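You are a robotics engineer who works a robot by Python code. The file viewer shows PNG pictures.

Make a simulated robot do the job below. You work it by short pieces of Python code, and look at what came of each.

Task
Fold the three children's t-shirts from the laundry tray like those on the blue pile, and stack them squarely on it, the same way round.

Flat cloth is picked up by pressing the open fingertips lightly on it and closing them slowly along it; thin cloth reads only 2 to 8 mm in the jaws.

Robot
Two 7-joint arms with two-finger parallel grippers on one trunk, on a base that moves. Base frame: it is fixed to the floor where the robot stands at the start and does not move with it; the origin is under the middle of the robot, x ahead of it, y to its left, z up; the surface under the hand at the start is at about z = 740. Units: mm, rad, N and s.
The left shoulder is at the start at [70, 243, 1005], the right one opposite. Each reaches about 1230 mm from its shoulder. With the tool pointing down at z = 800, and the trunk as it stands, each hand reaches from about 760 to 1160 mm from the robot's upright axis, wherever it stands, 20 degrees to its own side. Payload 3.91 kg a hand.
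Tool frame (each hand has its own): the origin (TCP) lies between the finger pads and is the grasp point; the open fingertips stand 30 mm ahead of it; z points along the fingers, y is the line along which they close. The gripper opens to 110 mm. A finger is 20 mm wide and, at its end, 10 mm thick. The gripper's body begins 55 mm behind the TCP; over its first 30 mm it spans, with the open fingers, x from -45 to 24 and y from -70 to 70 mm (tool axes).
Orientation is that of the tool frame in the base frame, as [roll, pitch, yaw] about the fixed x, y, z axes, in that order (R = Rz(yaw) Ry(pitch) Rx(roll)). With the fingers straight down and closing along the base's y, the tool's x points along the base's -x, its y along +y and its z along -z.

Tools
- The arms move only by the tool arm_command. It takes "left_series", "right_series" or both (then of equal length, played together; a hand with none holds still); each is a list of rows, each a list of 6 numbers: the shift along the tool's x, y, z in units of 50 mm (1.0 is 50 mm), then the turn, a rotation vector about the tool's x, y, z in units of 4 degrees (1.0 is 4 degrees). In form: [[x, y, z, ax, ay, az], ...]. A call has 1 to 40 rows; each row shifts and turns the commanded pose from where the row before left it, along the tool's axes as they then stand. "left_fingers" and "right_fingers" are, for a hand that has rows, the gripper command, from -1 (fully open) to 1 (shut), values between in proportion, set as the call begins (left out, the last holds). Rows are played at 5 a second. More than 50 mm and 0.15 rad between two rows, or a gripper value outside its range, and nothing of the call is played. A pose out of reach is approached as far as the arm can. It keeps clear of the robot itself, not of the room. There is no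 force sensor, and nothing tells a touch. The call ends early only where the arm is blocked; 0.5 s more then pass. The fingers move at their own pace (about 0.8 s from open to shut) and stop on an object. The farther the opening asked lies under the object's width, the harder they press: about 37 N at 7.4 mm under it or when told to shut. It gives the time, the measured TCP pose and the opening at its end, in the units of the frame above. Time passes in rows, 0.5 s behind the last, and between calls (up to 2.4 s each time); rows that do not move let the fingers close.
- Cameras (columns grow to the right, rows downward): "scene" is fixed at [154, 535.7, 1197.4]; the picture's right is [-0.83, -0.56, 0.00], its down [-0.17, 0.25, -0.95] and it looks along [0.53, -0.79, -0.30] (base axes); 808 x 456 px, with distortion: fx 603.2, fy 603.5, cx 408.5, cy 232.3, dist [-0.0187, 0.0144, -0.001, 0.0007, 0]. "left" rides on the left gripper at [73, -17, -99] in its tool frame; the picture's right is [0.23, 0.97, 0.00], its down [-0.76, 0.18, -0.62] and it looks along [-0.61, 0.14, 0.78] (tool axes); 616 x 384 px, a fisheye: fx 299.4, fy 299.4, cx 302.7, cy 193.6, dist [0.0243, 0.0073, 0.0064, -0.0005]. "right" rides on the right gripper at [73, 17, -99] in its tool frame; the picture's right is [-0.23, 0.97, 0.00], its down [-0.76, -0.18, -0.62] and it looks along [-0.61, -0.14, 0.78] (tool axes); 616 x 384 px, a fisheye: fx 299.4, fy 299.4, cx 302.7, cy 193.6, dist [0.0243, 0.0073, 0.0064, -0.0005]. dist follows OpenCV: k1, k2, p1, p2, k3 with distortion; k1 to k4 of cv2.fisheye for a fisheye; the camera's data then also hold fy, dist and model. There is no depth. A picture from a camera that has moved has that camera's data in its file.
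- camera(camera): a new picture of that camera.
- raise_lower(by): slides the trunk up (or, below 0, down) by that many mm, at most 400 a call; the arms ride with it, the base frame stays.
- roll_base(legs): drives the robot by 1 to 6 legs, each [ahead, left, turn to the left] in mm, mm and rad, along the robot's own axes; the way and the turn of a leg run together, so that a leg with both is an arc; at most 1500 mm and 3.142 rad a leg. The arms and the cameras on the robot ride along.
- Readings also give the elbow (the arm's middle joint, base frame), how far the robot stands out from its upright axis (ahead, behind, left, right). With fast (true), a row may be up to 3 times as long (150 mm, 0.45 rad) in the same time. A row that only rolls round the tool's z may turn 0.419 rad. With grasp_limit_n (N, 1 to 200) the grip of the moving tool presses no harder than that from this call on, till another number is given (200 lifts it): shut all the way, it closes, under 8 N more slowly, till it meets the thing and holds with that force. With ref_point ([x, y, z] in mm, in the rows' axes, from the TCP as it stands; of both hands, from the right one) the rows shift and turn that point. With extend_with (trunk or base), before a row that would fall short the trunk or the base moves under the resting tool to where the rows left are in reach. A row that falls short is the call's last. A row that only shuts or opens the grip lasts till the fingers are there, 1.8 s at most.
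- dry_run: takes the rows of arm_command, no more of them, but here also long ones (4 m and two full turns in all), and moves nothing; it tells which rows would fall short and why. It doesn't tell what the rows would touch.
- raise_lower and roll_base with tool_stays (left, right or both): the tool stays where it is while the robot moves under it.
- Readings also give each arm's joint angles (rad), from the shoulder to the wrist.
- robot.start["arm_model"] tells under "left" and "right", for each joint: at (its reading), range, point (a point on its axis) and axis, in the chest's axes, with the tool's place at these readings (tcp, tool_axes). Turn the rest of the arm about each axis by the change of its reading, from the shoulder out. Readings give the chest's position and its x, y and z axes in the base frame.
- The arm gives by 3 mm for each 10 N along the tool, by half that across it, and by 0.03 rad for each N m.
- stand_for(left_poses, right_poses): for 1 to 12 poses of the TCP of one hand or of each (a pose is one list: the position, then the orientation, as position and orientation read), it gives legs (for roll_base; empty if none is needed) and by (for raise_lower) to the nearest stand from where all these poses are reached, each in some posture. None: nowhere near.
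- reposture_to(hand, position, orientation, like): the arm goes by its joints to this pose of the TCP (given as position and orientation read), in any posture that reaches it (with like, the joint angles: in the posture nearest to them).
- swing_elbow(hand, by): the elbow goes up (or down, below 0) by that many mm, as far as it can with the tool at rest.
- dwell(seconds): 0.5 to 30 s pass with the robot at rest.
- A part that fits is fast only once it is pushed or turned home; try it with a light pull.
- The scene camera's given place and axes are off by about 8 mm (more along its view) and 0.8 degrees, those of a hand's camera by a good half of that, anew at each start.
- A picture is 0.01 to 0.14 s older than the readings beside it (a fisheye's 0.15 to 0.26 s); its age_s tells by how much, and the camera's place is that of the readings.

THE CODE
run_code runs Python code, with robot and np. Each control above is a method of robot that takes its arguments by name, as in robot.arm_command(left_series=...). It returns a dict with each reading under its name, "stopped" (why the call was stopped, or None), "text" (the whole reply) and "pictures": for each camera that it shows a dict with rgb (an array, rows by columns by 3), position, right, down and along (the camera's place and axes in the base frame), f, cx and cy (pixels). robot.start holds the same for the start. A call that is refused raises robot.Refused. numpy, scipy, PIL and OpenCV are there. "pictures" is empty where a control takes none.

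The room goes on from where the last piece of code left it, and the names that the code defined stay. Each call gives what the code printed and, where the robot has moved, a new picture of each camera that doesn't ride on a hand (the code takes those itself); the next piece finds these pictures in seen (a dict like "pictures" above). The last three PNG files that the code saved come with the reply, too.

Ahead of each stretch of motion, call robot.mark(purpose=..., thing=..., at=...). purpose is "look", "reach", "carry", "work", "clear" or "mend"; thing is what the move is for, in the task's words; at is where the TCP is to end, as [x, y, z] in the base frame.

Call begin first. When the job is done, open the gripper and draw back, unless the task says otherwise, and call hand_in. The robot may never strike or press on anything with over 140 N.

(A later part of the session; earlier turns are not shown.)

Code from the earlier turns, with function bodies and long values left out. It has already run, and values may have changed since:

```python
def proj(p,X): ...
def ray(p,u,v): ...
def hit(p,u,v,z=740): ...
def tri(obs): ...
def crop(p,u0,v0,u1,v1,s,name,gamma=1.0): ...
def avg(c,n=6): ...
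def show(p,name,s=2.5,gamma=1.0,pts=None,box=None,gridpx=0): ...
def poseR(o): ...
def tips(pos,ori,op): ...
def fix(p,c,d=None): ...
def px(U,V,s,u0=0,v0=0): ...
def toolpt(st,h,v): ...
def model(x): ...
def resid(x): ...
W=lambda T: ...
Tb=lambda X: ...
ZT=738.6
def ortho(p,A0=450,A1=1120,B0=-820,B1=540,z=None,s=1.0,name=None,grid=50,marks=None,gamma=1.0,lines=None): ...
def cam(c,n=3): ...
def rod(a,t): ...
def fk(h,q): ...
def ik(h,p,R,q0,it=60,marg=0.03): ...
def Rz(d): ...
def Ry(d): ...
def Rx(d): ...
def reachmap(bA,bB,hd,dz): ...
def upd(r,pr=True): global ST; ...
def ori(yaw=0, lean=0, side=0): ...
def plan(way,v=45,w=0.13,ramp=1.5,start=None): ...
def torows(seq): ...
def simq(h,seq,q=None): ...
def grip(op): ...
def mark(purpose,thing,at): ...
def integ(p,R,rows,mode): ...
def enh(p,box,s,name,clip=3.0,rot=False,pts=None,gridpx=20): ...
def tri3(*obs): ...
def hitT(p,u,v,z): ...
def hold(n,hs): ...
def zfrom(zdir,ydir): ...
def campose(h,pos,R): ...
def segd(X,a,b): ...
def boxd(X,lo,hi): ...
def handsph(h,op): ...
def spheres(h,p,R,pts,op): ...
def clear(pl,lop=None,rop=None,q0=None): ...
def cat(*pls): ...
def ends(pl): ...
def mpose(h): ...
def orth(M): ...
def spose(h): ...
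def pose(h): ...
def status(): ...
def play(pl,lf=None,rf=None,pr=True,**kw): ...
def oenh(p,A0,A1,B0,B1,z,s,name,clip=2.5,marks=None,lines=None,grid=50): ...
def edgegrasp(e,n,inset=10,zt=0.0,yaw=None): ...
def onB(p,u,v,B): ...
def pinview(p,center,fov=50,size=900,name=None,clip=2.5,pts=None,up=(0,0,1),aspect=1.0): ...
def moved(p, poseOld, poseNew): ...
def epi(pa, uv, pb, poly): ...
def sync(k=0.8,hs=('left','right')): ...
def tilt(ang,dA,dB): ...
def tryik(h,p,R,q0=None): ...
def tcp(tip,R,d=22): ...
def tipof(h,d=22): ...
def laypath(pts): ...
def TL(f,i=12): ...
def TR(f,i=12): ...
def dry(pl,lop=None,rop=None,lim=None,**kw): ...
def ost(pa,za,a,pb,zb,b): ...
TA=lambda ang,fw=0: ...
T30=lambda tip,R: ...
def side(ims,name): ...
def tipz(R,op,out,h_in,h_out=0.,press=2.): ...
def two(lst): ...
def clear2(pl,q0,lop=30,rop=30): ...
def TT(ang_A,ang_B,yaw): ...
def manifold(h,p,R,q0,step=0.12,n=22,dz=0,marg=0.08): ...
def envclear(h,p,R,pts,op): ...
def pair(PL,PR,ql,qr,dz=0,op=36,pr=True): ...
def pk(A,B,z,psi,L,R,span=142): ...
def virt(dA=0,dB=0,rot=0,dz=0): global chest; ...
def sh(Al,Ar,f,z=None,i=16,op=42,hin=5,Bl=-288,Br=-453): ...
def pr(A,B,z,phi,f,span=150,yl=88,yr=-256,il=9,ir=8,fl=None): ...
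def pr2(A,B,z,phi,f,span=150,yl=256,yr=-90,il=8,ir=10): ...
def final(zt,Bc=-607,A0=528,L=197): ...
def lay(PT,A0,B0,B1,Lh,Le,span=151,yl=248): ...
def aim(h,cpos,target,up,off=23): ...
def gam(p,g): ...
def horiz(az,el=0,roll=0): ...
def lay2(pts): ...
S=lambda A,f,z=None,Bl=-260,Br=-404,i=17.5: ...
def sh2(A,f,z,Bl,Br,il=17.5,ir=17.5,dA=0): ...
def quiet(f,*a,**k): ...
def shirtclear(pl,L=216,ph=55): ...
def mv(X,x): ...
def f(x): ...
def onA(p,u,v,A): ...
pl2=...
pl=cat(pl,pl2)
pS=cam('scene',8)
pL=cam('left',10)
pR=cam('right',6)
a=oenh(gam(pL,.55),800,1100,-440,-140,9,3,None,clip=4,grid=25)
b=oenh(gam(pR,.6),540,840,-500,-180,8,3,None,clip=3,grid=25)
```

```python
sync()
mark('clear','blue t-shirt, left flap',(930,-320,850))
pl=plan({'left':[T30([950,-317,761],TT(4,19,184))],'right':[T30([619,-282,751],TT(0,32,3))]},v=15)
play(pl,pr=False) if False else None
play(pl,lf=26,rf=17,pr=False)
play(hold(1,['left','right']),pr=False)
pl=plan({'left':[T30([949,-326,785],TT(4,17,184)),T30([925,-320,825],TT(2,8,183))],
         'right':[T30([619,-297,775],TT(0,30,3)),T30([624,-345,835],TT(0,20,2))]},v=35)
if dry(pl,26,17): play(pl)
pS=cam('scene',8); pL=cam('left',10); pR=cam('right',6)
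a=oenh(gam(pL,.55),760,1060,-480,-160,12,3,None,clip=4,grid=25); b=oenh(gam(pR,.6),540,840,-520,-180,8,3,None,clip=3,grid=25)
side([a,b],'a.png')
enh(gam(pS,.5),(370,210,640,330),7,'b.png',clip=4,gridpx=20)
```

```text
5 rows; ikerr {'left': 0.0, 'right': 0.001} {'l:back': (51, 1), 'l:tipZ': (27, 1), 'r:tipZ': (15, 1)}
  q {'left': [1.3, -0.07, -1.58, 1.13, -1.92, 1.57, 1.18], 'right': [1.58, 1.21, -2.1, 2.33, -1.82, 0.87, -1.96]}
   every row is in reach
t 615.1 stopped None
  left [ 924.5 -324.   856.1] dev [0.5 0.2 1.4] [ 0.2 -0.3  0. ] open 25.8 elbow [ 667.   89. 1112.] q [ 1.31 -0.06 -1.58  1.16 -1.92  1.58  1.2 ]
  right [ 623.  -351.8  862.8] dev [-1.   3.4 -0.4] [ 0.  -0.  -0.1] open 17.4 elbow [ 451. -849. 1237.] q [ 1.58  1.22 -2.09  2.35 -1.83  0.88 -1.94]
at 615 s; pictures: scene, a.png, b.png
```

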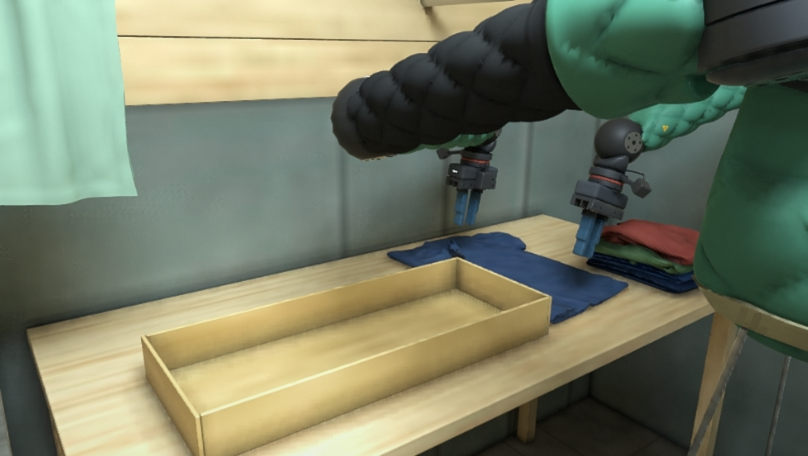

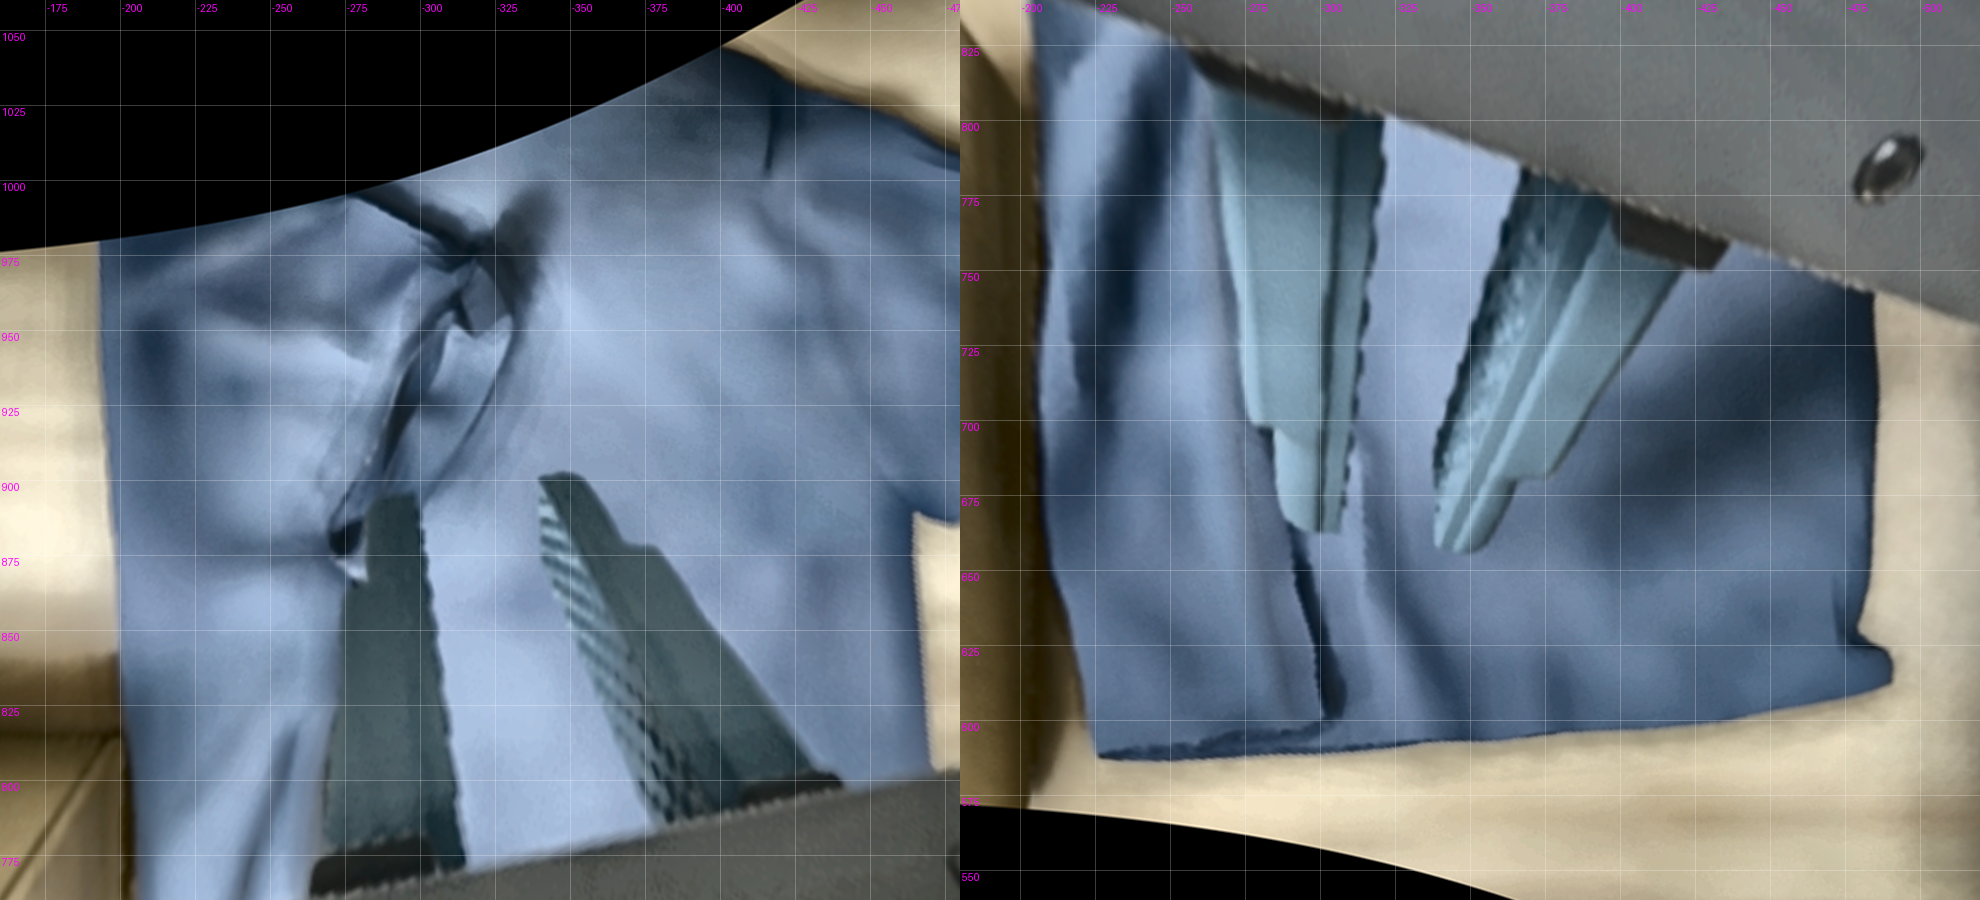

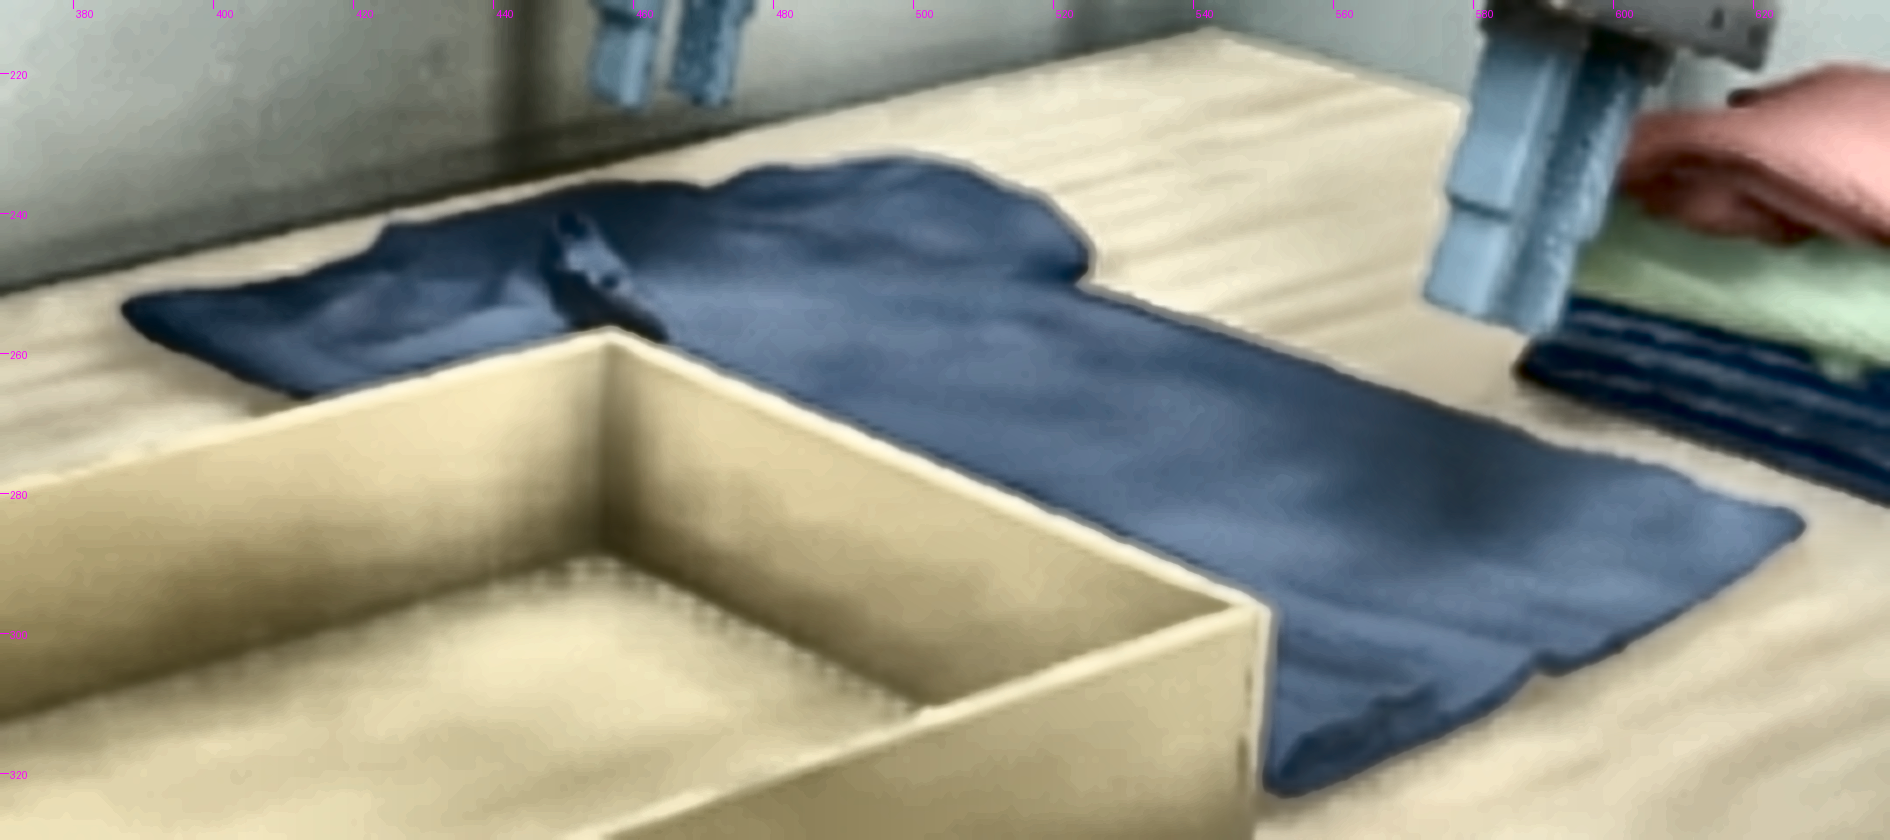

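```python
sync()
mark('work','blue t-shirt, brush the left cuff flat',(905,-350,790))
pl=plan({'left':[T30([926,-262,795],TT(1,3,184)),T30([926,-250,ZT+22],TT(1,2,184)),T30([922,-275,ZT+18],TT(1,2,184)),T30([910,-348,ZT+16],TT(1,2,184)),T30([890,-362,800],TT(0,2,183))],
         'right':[T30([630,-385,862],TT(0,15,1)),T30([640,-425,878],TT(0,12,0)),T30([655,-470,888],TT(0,9,0)),T30([720,-560,900],TT(0,5,0)),T30([770,-600,902],TT(0,3,0))]},v=[35,25,25,35,40])
if dry(pl,26,30): play(pl,rf=34)
pS=cam('scene',8); pL=cam('left',10); pR=cam('right',6)
a=oenh(gam(pL,.55),760,1060,-500,-180,12,3,None,clip=4,grid=25); b=oenh(gam(pR,.6),560,1100,-660,-140,8,1.8,None,clip=3,grid=50)
side([a,b],'a.png')
enh(gam(pS,.5),(370,210,640,330),7,'b.png',clip=4,gridpx=20)
```

```text
12 rows; ikerr {'left': 0.001, 'right': 0.001} {'l:tipZ': (15, 9), 'r:pile': (49, 7)}
  q {'left': [1.24, -0.08, -1.56, 1.16, -1.9, 1.51, 1.21], 'right': [1.78, 1.38, -2.06, 1.97, -1.61, 1.26, -2.47]}
   every row is in reach
t 618.6 stopped None
  left [ 888.3 -363.4  827.7] dev [-1.7 -0.3 -2.3] [-0.1  0.1  0.2] open 25.8 elbow [ 657.   77. 1081.] q [ 1.24 -0.07 -1.55  1.18 -1.92  1.51  1.23]
  right [ 770.3 -601.9  935.1] dev [ 0.3 -0.3  3.1] [0.2 0.1 0. ] open 34.2 elbow [ 365. -886. 1261.] q [ 1.72  1.4  -1.98  1.99 -1.62  1.28 -2.46]
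at 619 s; pictures: scene, a.png, b.png
```

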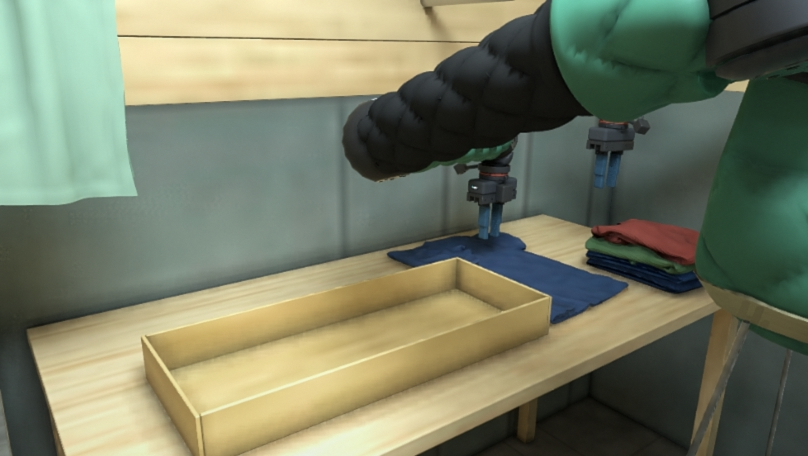

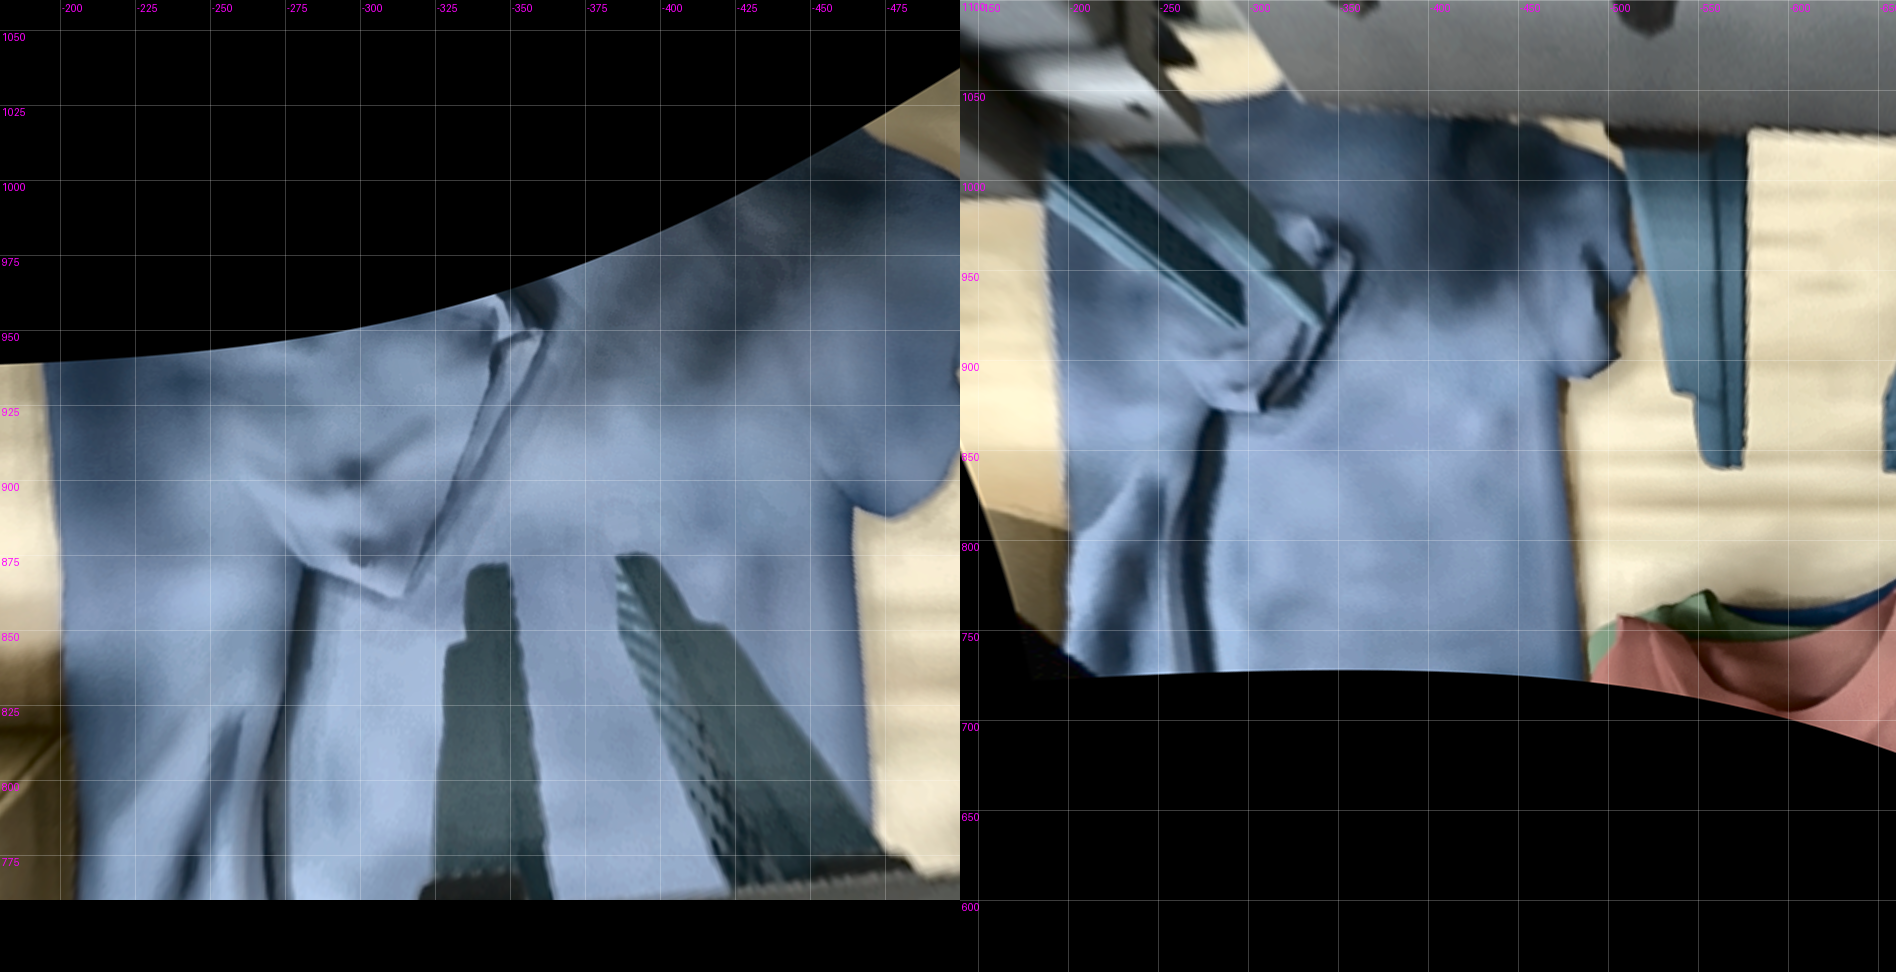

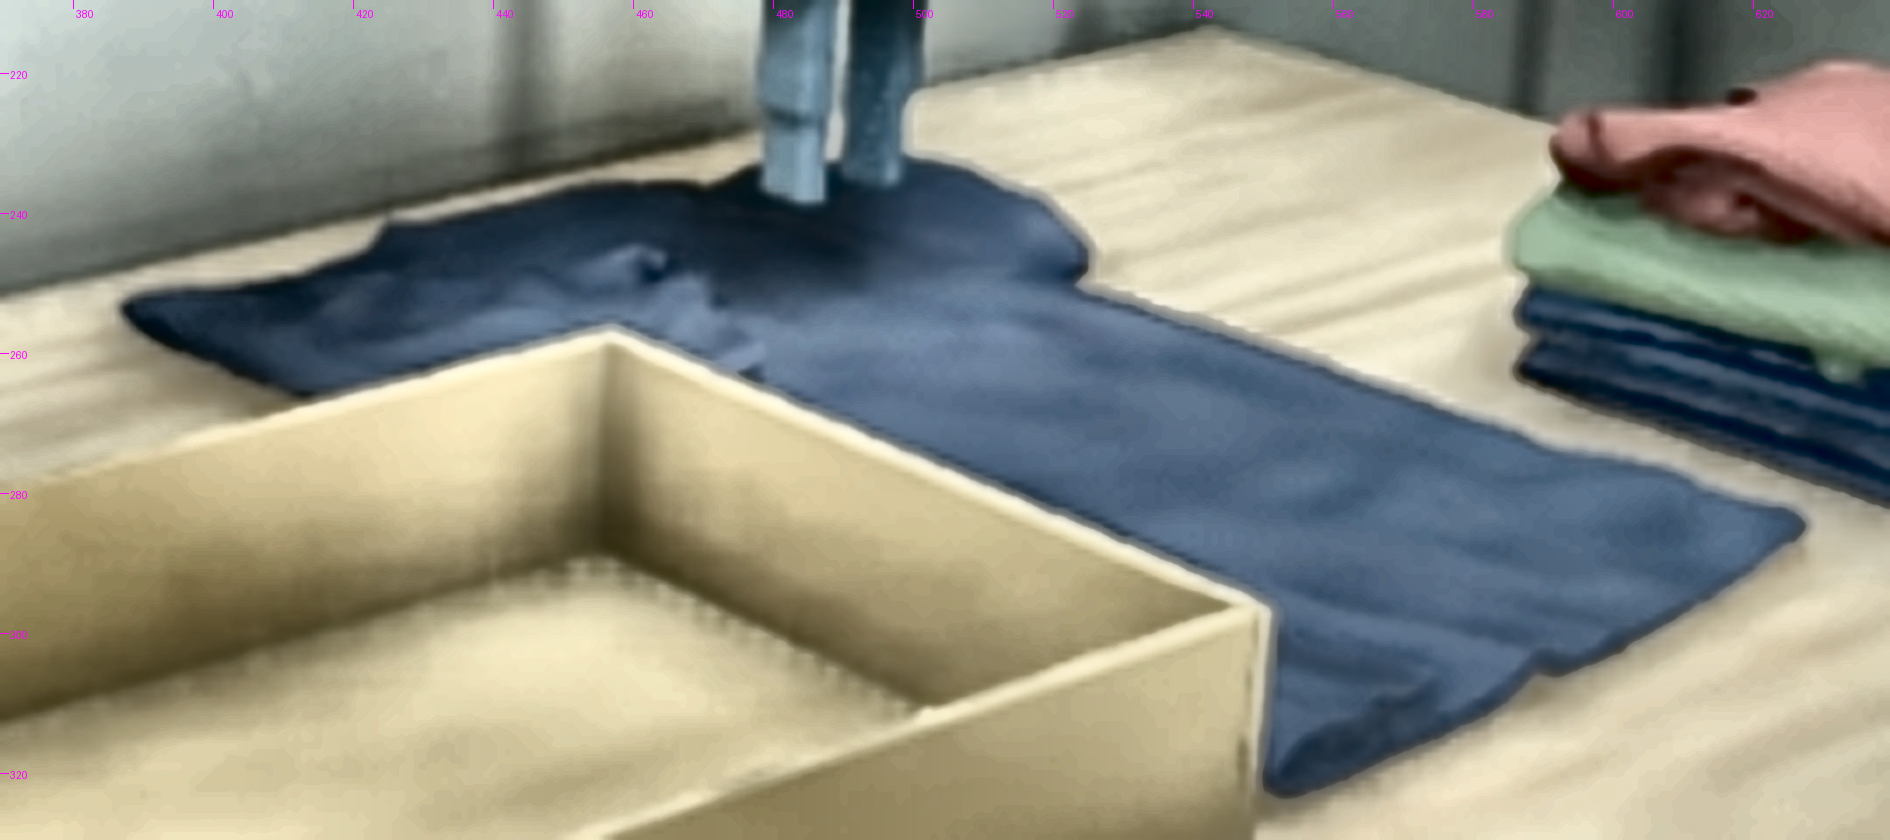

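```python
sync()
mark('reach','blue t-shirt, right hem corner and sleeve',(625,-455,860))
pR5=pR
pl=plan({'left':[T30([770,-335,850],TT(0,0,182)),T30([670,-390,852],TT(0,-2,181)),T30([628,-455,832],TT(0,-4,181))],
         'right':[T30([860,-612,895],TT(0,3,0)),T30([920,-570,862],TT(0,5,1)),T30([938,-535,825],TT(0,6,2))]})
if dry(pl,30,34): play(pl,lf=30)
pS=cam('scene',4); pL=cam('left',10); pR=cam('right',10)
a=oenh(gam(pL,.55),540,740,-580,-340,6,4,None,clip=4,grid=20); b=oenh(gam(pR,.55),840,1060,-600,-360,15,4,None,clip=4,grid=20)
side([a,b],'a.png')
side([enh(gam(pL,.55),(120,0,520,280),2.4,None,clip=4,gridpx=50),enh(gam(pR,.55),(150,0,550,280),2.4,None,clip=4,gridpx=50)],'c.png')
```

```text
9 rows; ikerr {'left': 0.001, 'right': 0.001} {'l:pile': (30, 9)}
  q {'left': [1.15, -0.1, -1.59, 1.67, -1.99, 1.56, 1.68], 'right': [1.57, 1.02, -1.97, 1.55, -1.47, 1.11, -2.6]}
   every row is in reach
t 621.2 stopped None
  left [ 629.5 -455.   864.9] dev [ 1.5 -2.1  3. ] [0.2 0.2 0.1] open 29.8 elbow [ 642.   63. 1041.] q [ 1.16 -0.1  -1.59  1.68 -1.99  1.57  1.7 ]
  right [ 936.6 -537.5  852.4] dev [-1.4  0.6 -2.4] [-0.1  0.3 -0.3] open 34.2 elbow [ 535. -794. 1244.] q [ 1.58  1.04 -1.98  1.58 -1.48  1.11 -2.57]
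at 621 s; pictures: scene, a.png, c.png
```

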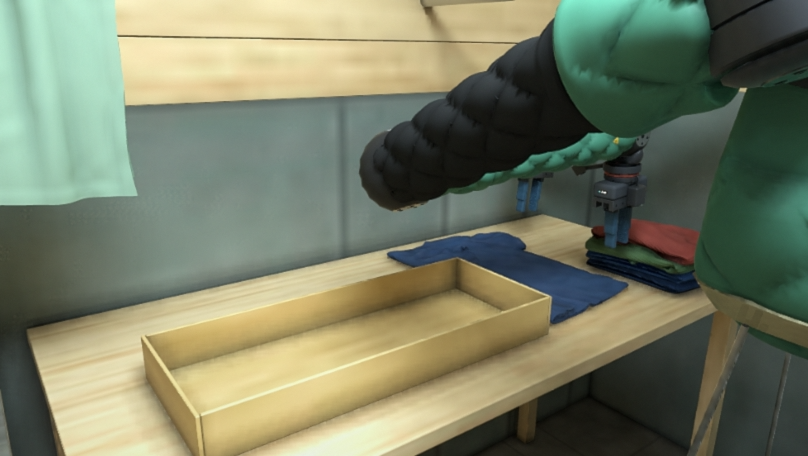

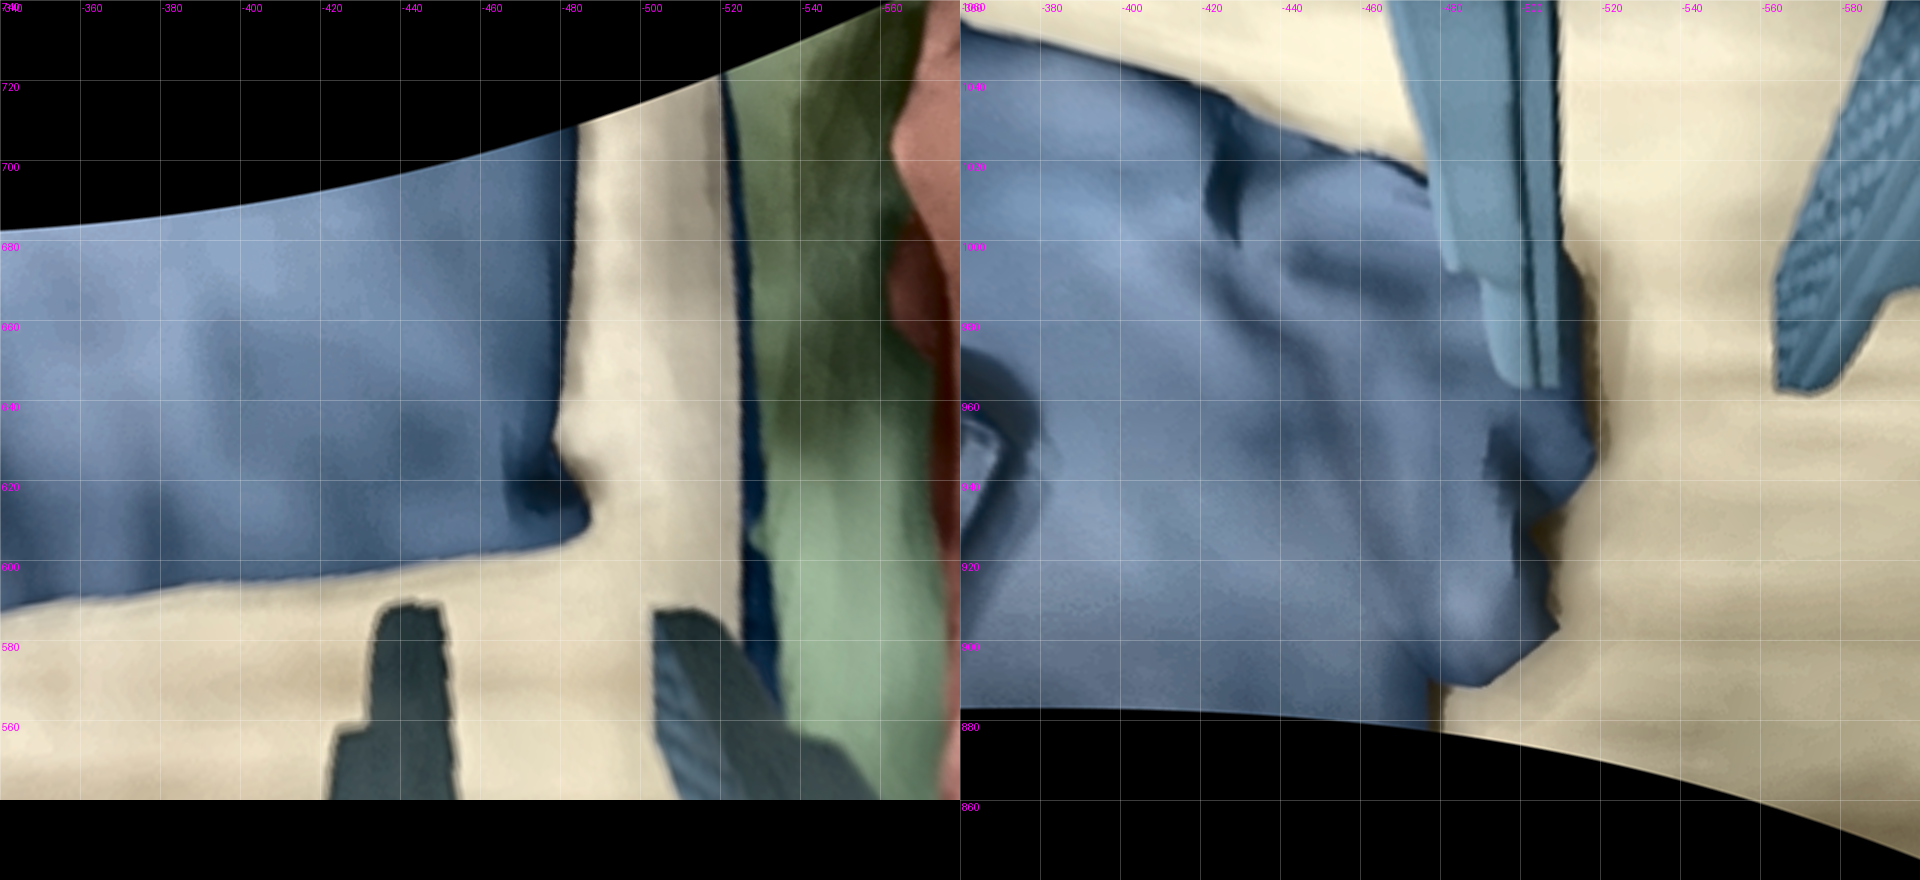

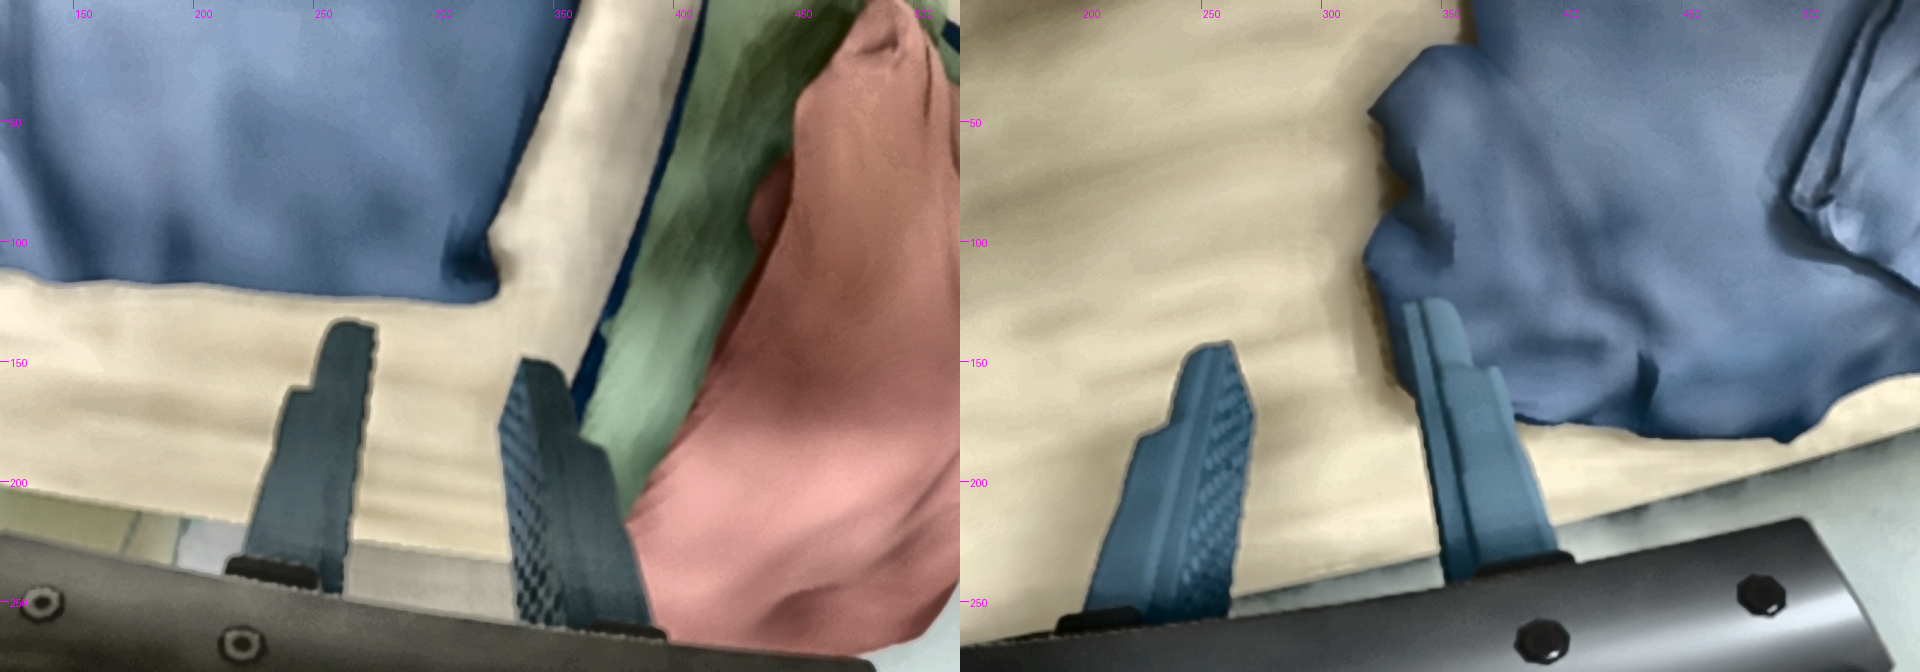

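```python
sync()
RLh=TT(0,-1,182); RRs=TT(0,6,2); zr=tipz(RRs,36,(0,-1),8); print(zr-ZT)
mark('reach','blue t-shirt, right hem corner and sleeve',(623,-474,770))
pl=plan({'left':[T30([624,-472,785],RLh),T30([623,-474,ZT+1],RLh)],
         'right':[T30([946,-512,785],RRs),T30([948,-507,zr],RRs)]},v=[40,22])
ok=dry(pl,31,36)
play(pl,lf=31,rf=36)
p1=cam('left',3);p2=cam('right',3); pS=cam('scene',3)
side([enh(gam(p1,.55),(120,0,520,280),2.4,None,clip=4,gridpx=50),enh(gam(p2,.55),(150,0,550,280),2.4,None,clip=4,gridpx=50)],'c.png')
enh(gam(pS,.6),(540,170,700,310),7,'b.png',clip=3,gridpx=20)
```

```text
4.152465744355254
5 rows; ikerr {'left': 0.001, 'right': 0.001} {'l:pile': (-13, 5), 'l:tipZ': (0, 5), 'r:tipZ': (1, 5)}
  q {'left': [1.08, -0.15, -1.69, 1.53, -2.05, 1.5, 1.67], 'right': [1.47, 0.94, -1.99, 1.47, -1.49, 1.01, -2.59]}
   every row is in reach
t 622.7 stopped None
  left [ 620.3 -471.6  773. ] dev [-2.7  1.9  3.4] [ 0.2 -0.1 -0.1] open 30.9 elbow [ 621.   35. 1007.] q [ 1.09 -0.15 -1.69  1.55 -2.06  1.51  1.68]
  right [ 948.1 -511.6  773.7] dev [ 0.1 -1.4  1.1] [ 0.1 -0.2  0.1] open 36.4 elbow [ 568. -760. 1207.] q [ 1.47  0.95 -1.98  1.48 -1.5   1.01 -2.58]
at 623 s; pictures: scene, c.png, b.png
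```

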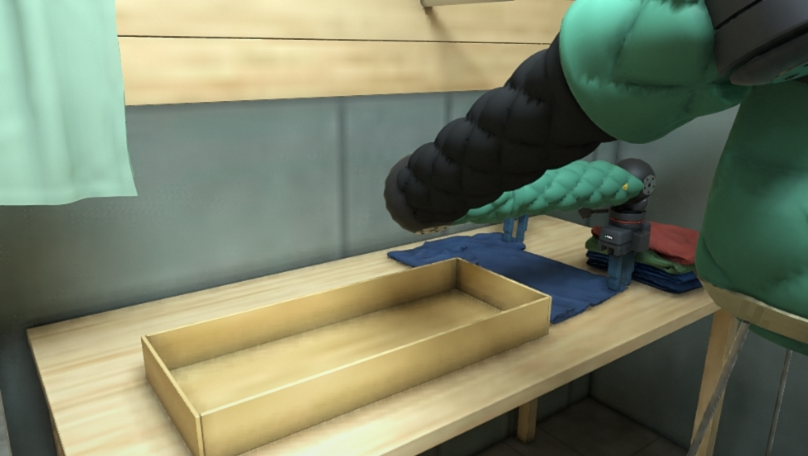

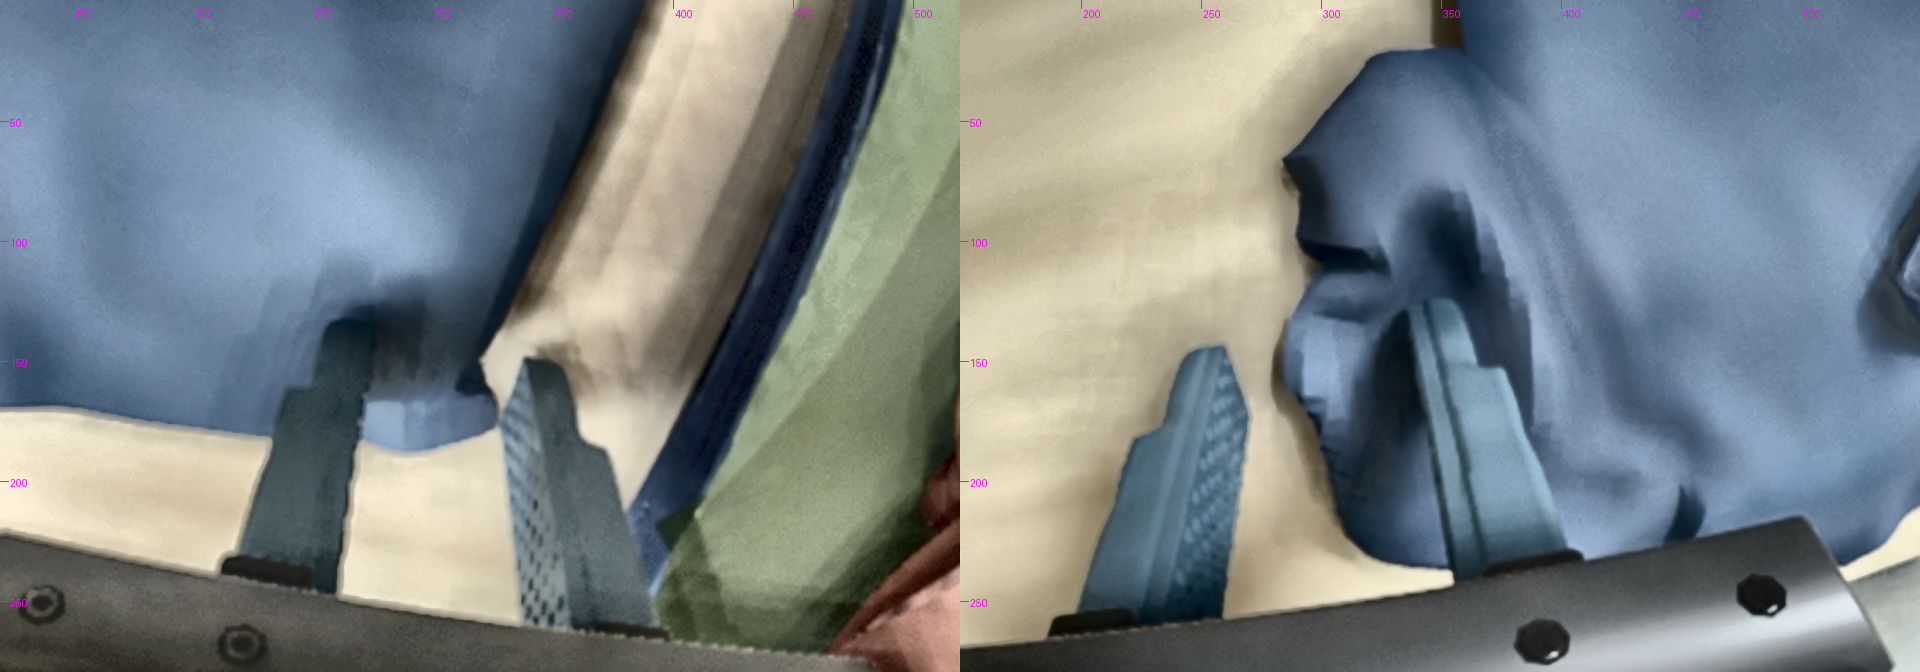

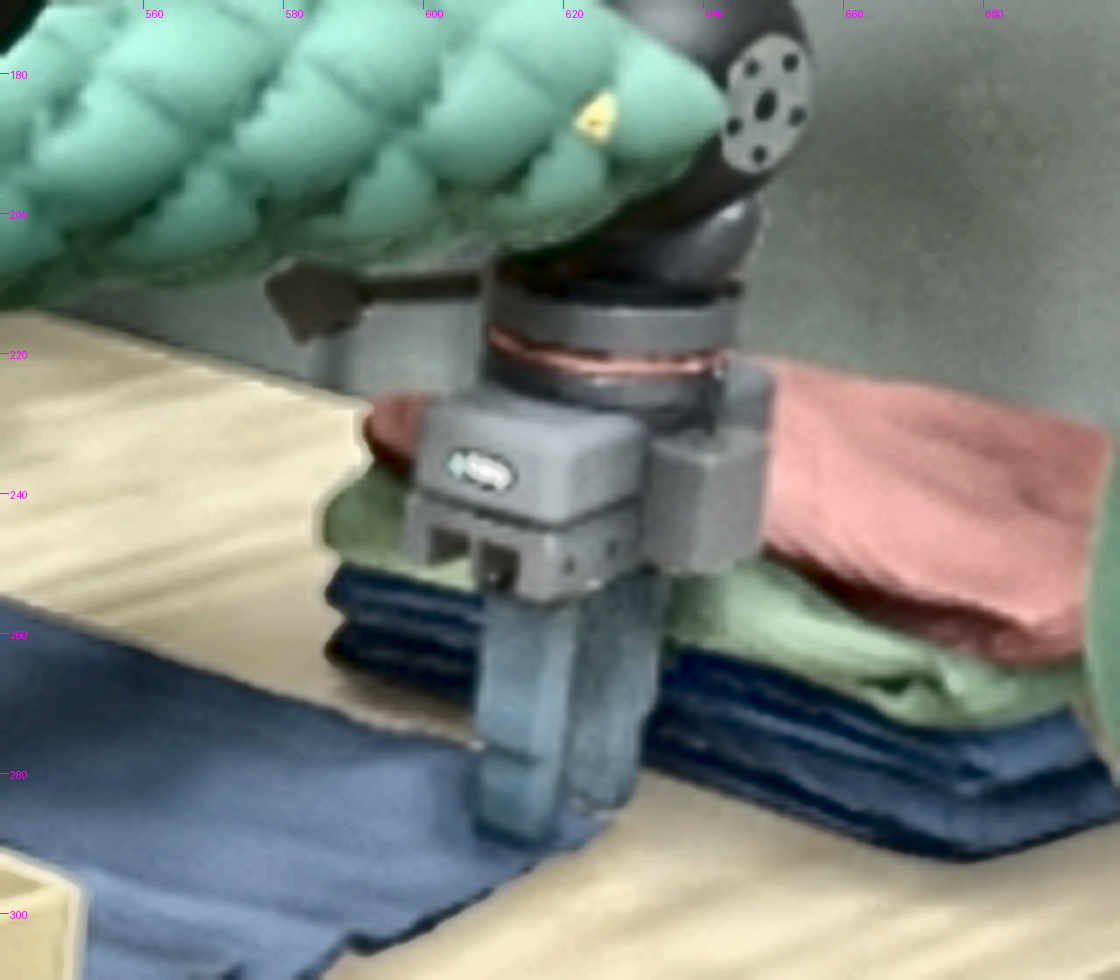

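```python
play(hold(2,['left','right']),lf=0,rf=0)
p1=cam('left',3);p2=cam('right',3)
side([enh(gam(p1,.55),(120,0,520,280),2.4,None,clip=4,gridpx=50),enh(gam(p2,.55),(150,0,550,280),2.4,None,clip=4,gridpx=50)],'c.png')
```

```text
t 628.0 stopped None
  left [ 620.6 -471.7  772.8] dev [-2.4  1.8  3.2] [ 0.3 -0.  -0.2] open 4.4 elbow [ 618.   33. 1007.] q [ 1.09 -0.15 -1.69  1.55 -2.06  1.51  1.69]
  right [ 949.1 -511.4  772.3] dev [ 1.1 -1.3 -0.3] [ 0.3 -0.2  0.1] open 2.7 elbow [ 568. -760. 1207.] q [ 1.47  0.95 -1.98  1.48 -1.5   1.01 -2.58]
at 628 s; pictures: scene, c.png
```

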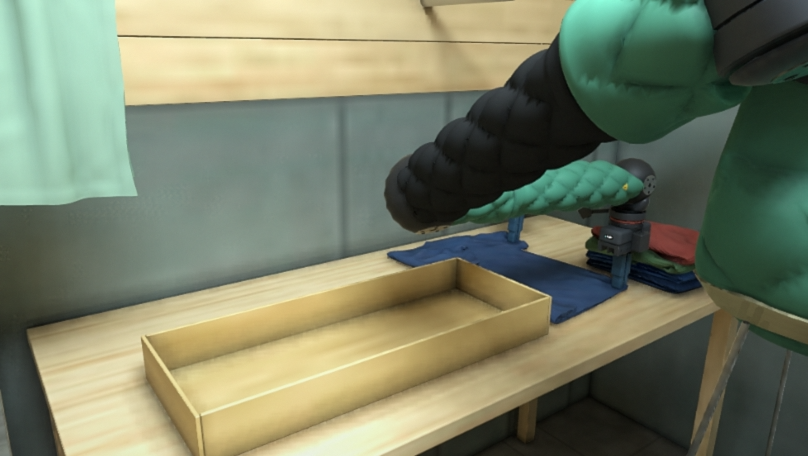

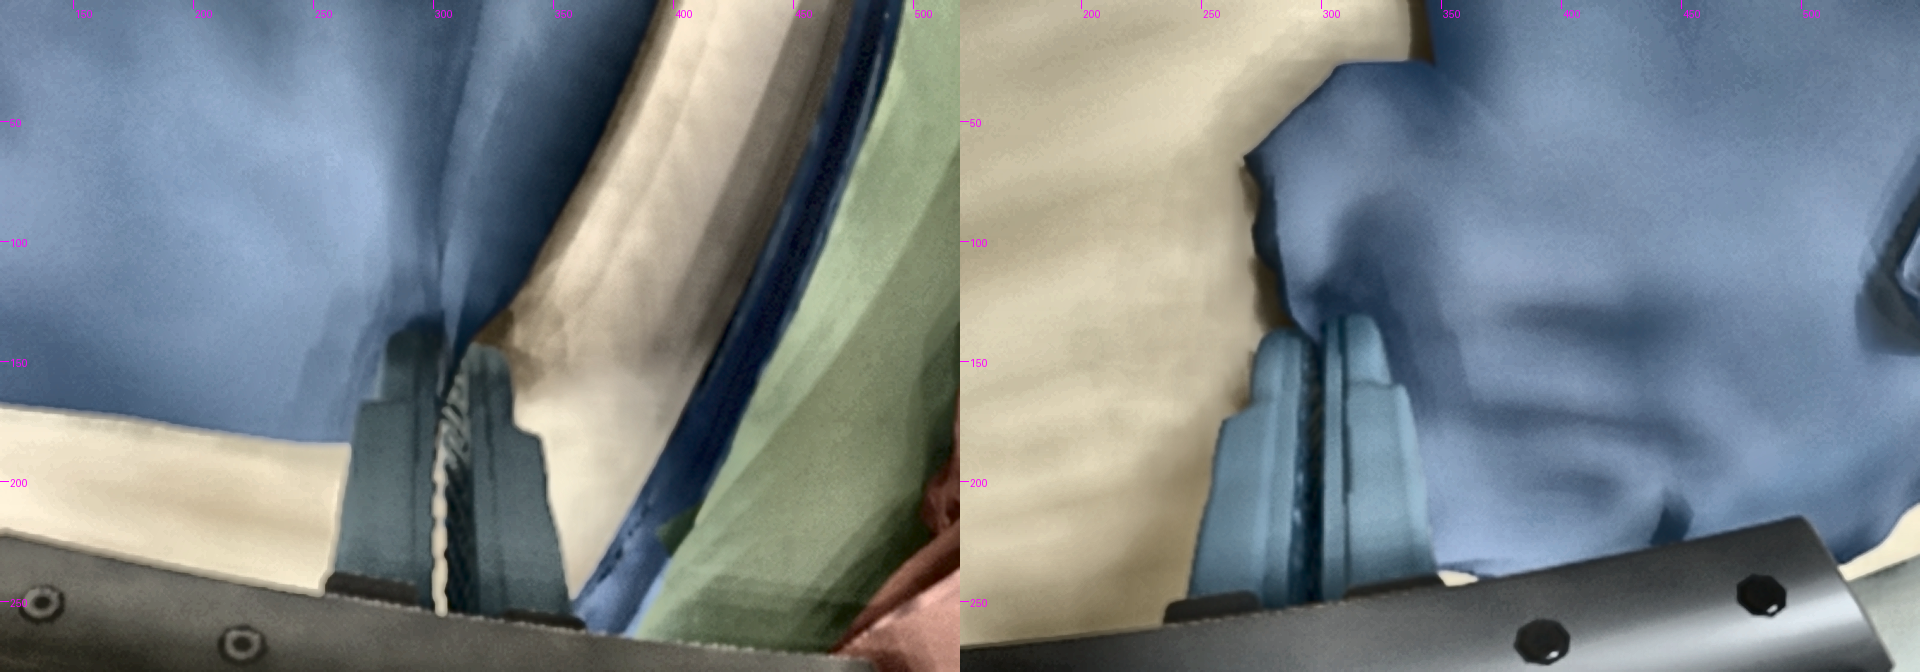

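```python
sync()
mark('work','blue t-shirt, fold the right side over',(613,-348,785))
pl=plan({'left':[T30([622,-466,772],TT(0,-3,182)),T30([619,-440,795],TT(0,-8,182)),T30([616,-402,800],TT(0,-14,182)),T30([614,-372,777],TT(0,-21,182)),T30([614,-362,758],TT(0,-24,182))],
         'right':[T30([948,-497,790],TT(0,4,2)),T30([945,-450,838],TT(0,-3,2)),T30([942,-388,851],TT(0,-11,2)),T30([940,-334,815],TT(0,-20,2)),T30([940,-312,773],TT(0,-25,2))]},v=32)
if dry(pl): play(pl)
pS=cam('scene',6); pL=cam('left',8); pR=cam('right',8)
a=oenh(gam(pL,.55),540,840,-480,-180,9,3,None,clip=4,grid=25); b=oenh(gam(pR,.55),800,1100,-480,-160,12,3,None,clip=4,grid=25)
side([a,b],'a.png')
side([enh(gam(pL,.55),(0,0,616,300),1.6,None,clip=4,gridpx=50),enh(gam(pR,.55),(0,0,616,300),1.6,None,clip=4,gridpx=50)],'c.png')
enh(gam(pS,.5),(370,210,640,330),7,'b.png',clip=4,gridpx=20)
```

```text
12 rows; ikerr {'left': 0.001, 'right': 0.001} {'l:tray': (57, 12), 'l:pile': (-1, 1), 'l:tipZ': (12, 1), 'r:rail': (118, 10), 'r:tipZ': (17, 1)}
  q {'left': [0.99, 0.22, -1.59, 1.89, -2.16, 1.18, 1.61], 'right': [1.56, 0.51, -2.12, 1.48, -1.74, 1.41, -2.04]}
   every row is in reach
t 630.9 stopped None
  left [ 614.7 -352.2  779.8] dev [ 0.7 -2.4 -5.6] [-0.3  0.2 -0. ] open 4.1 elbow [580. 228. 961.] q [ 0.98  0.21 -1.59  1.89 -2.18  1.19  1.61]
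  right [ 940.8 -296.9  801.2] dev [0.8 2.4 1. ] [-0.   0.1 -0. ] open 2.6 elbow [ 694. -571. 1240.] q [ 1.57  0.52 -2.12  1.51 -1.75  1.42 -2.03]
at 631 s; pictures: scene, a.png, c.png, b.png
```

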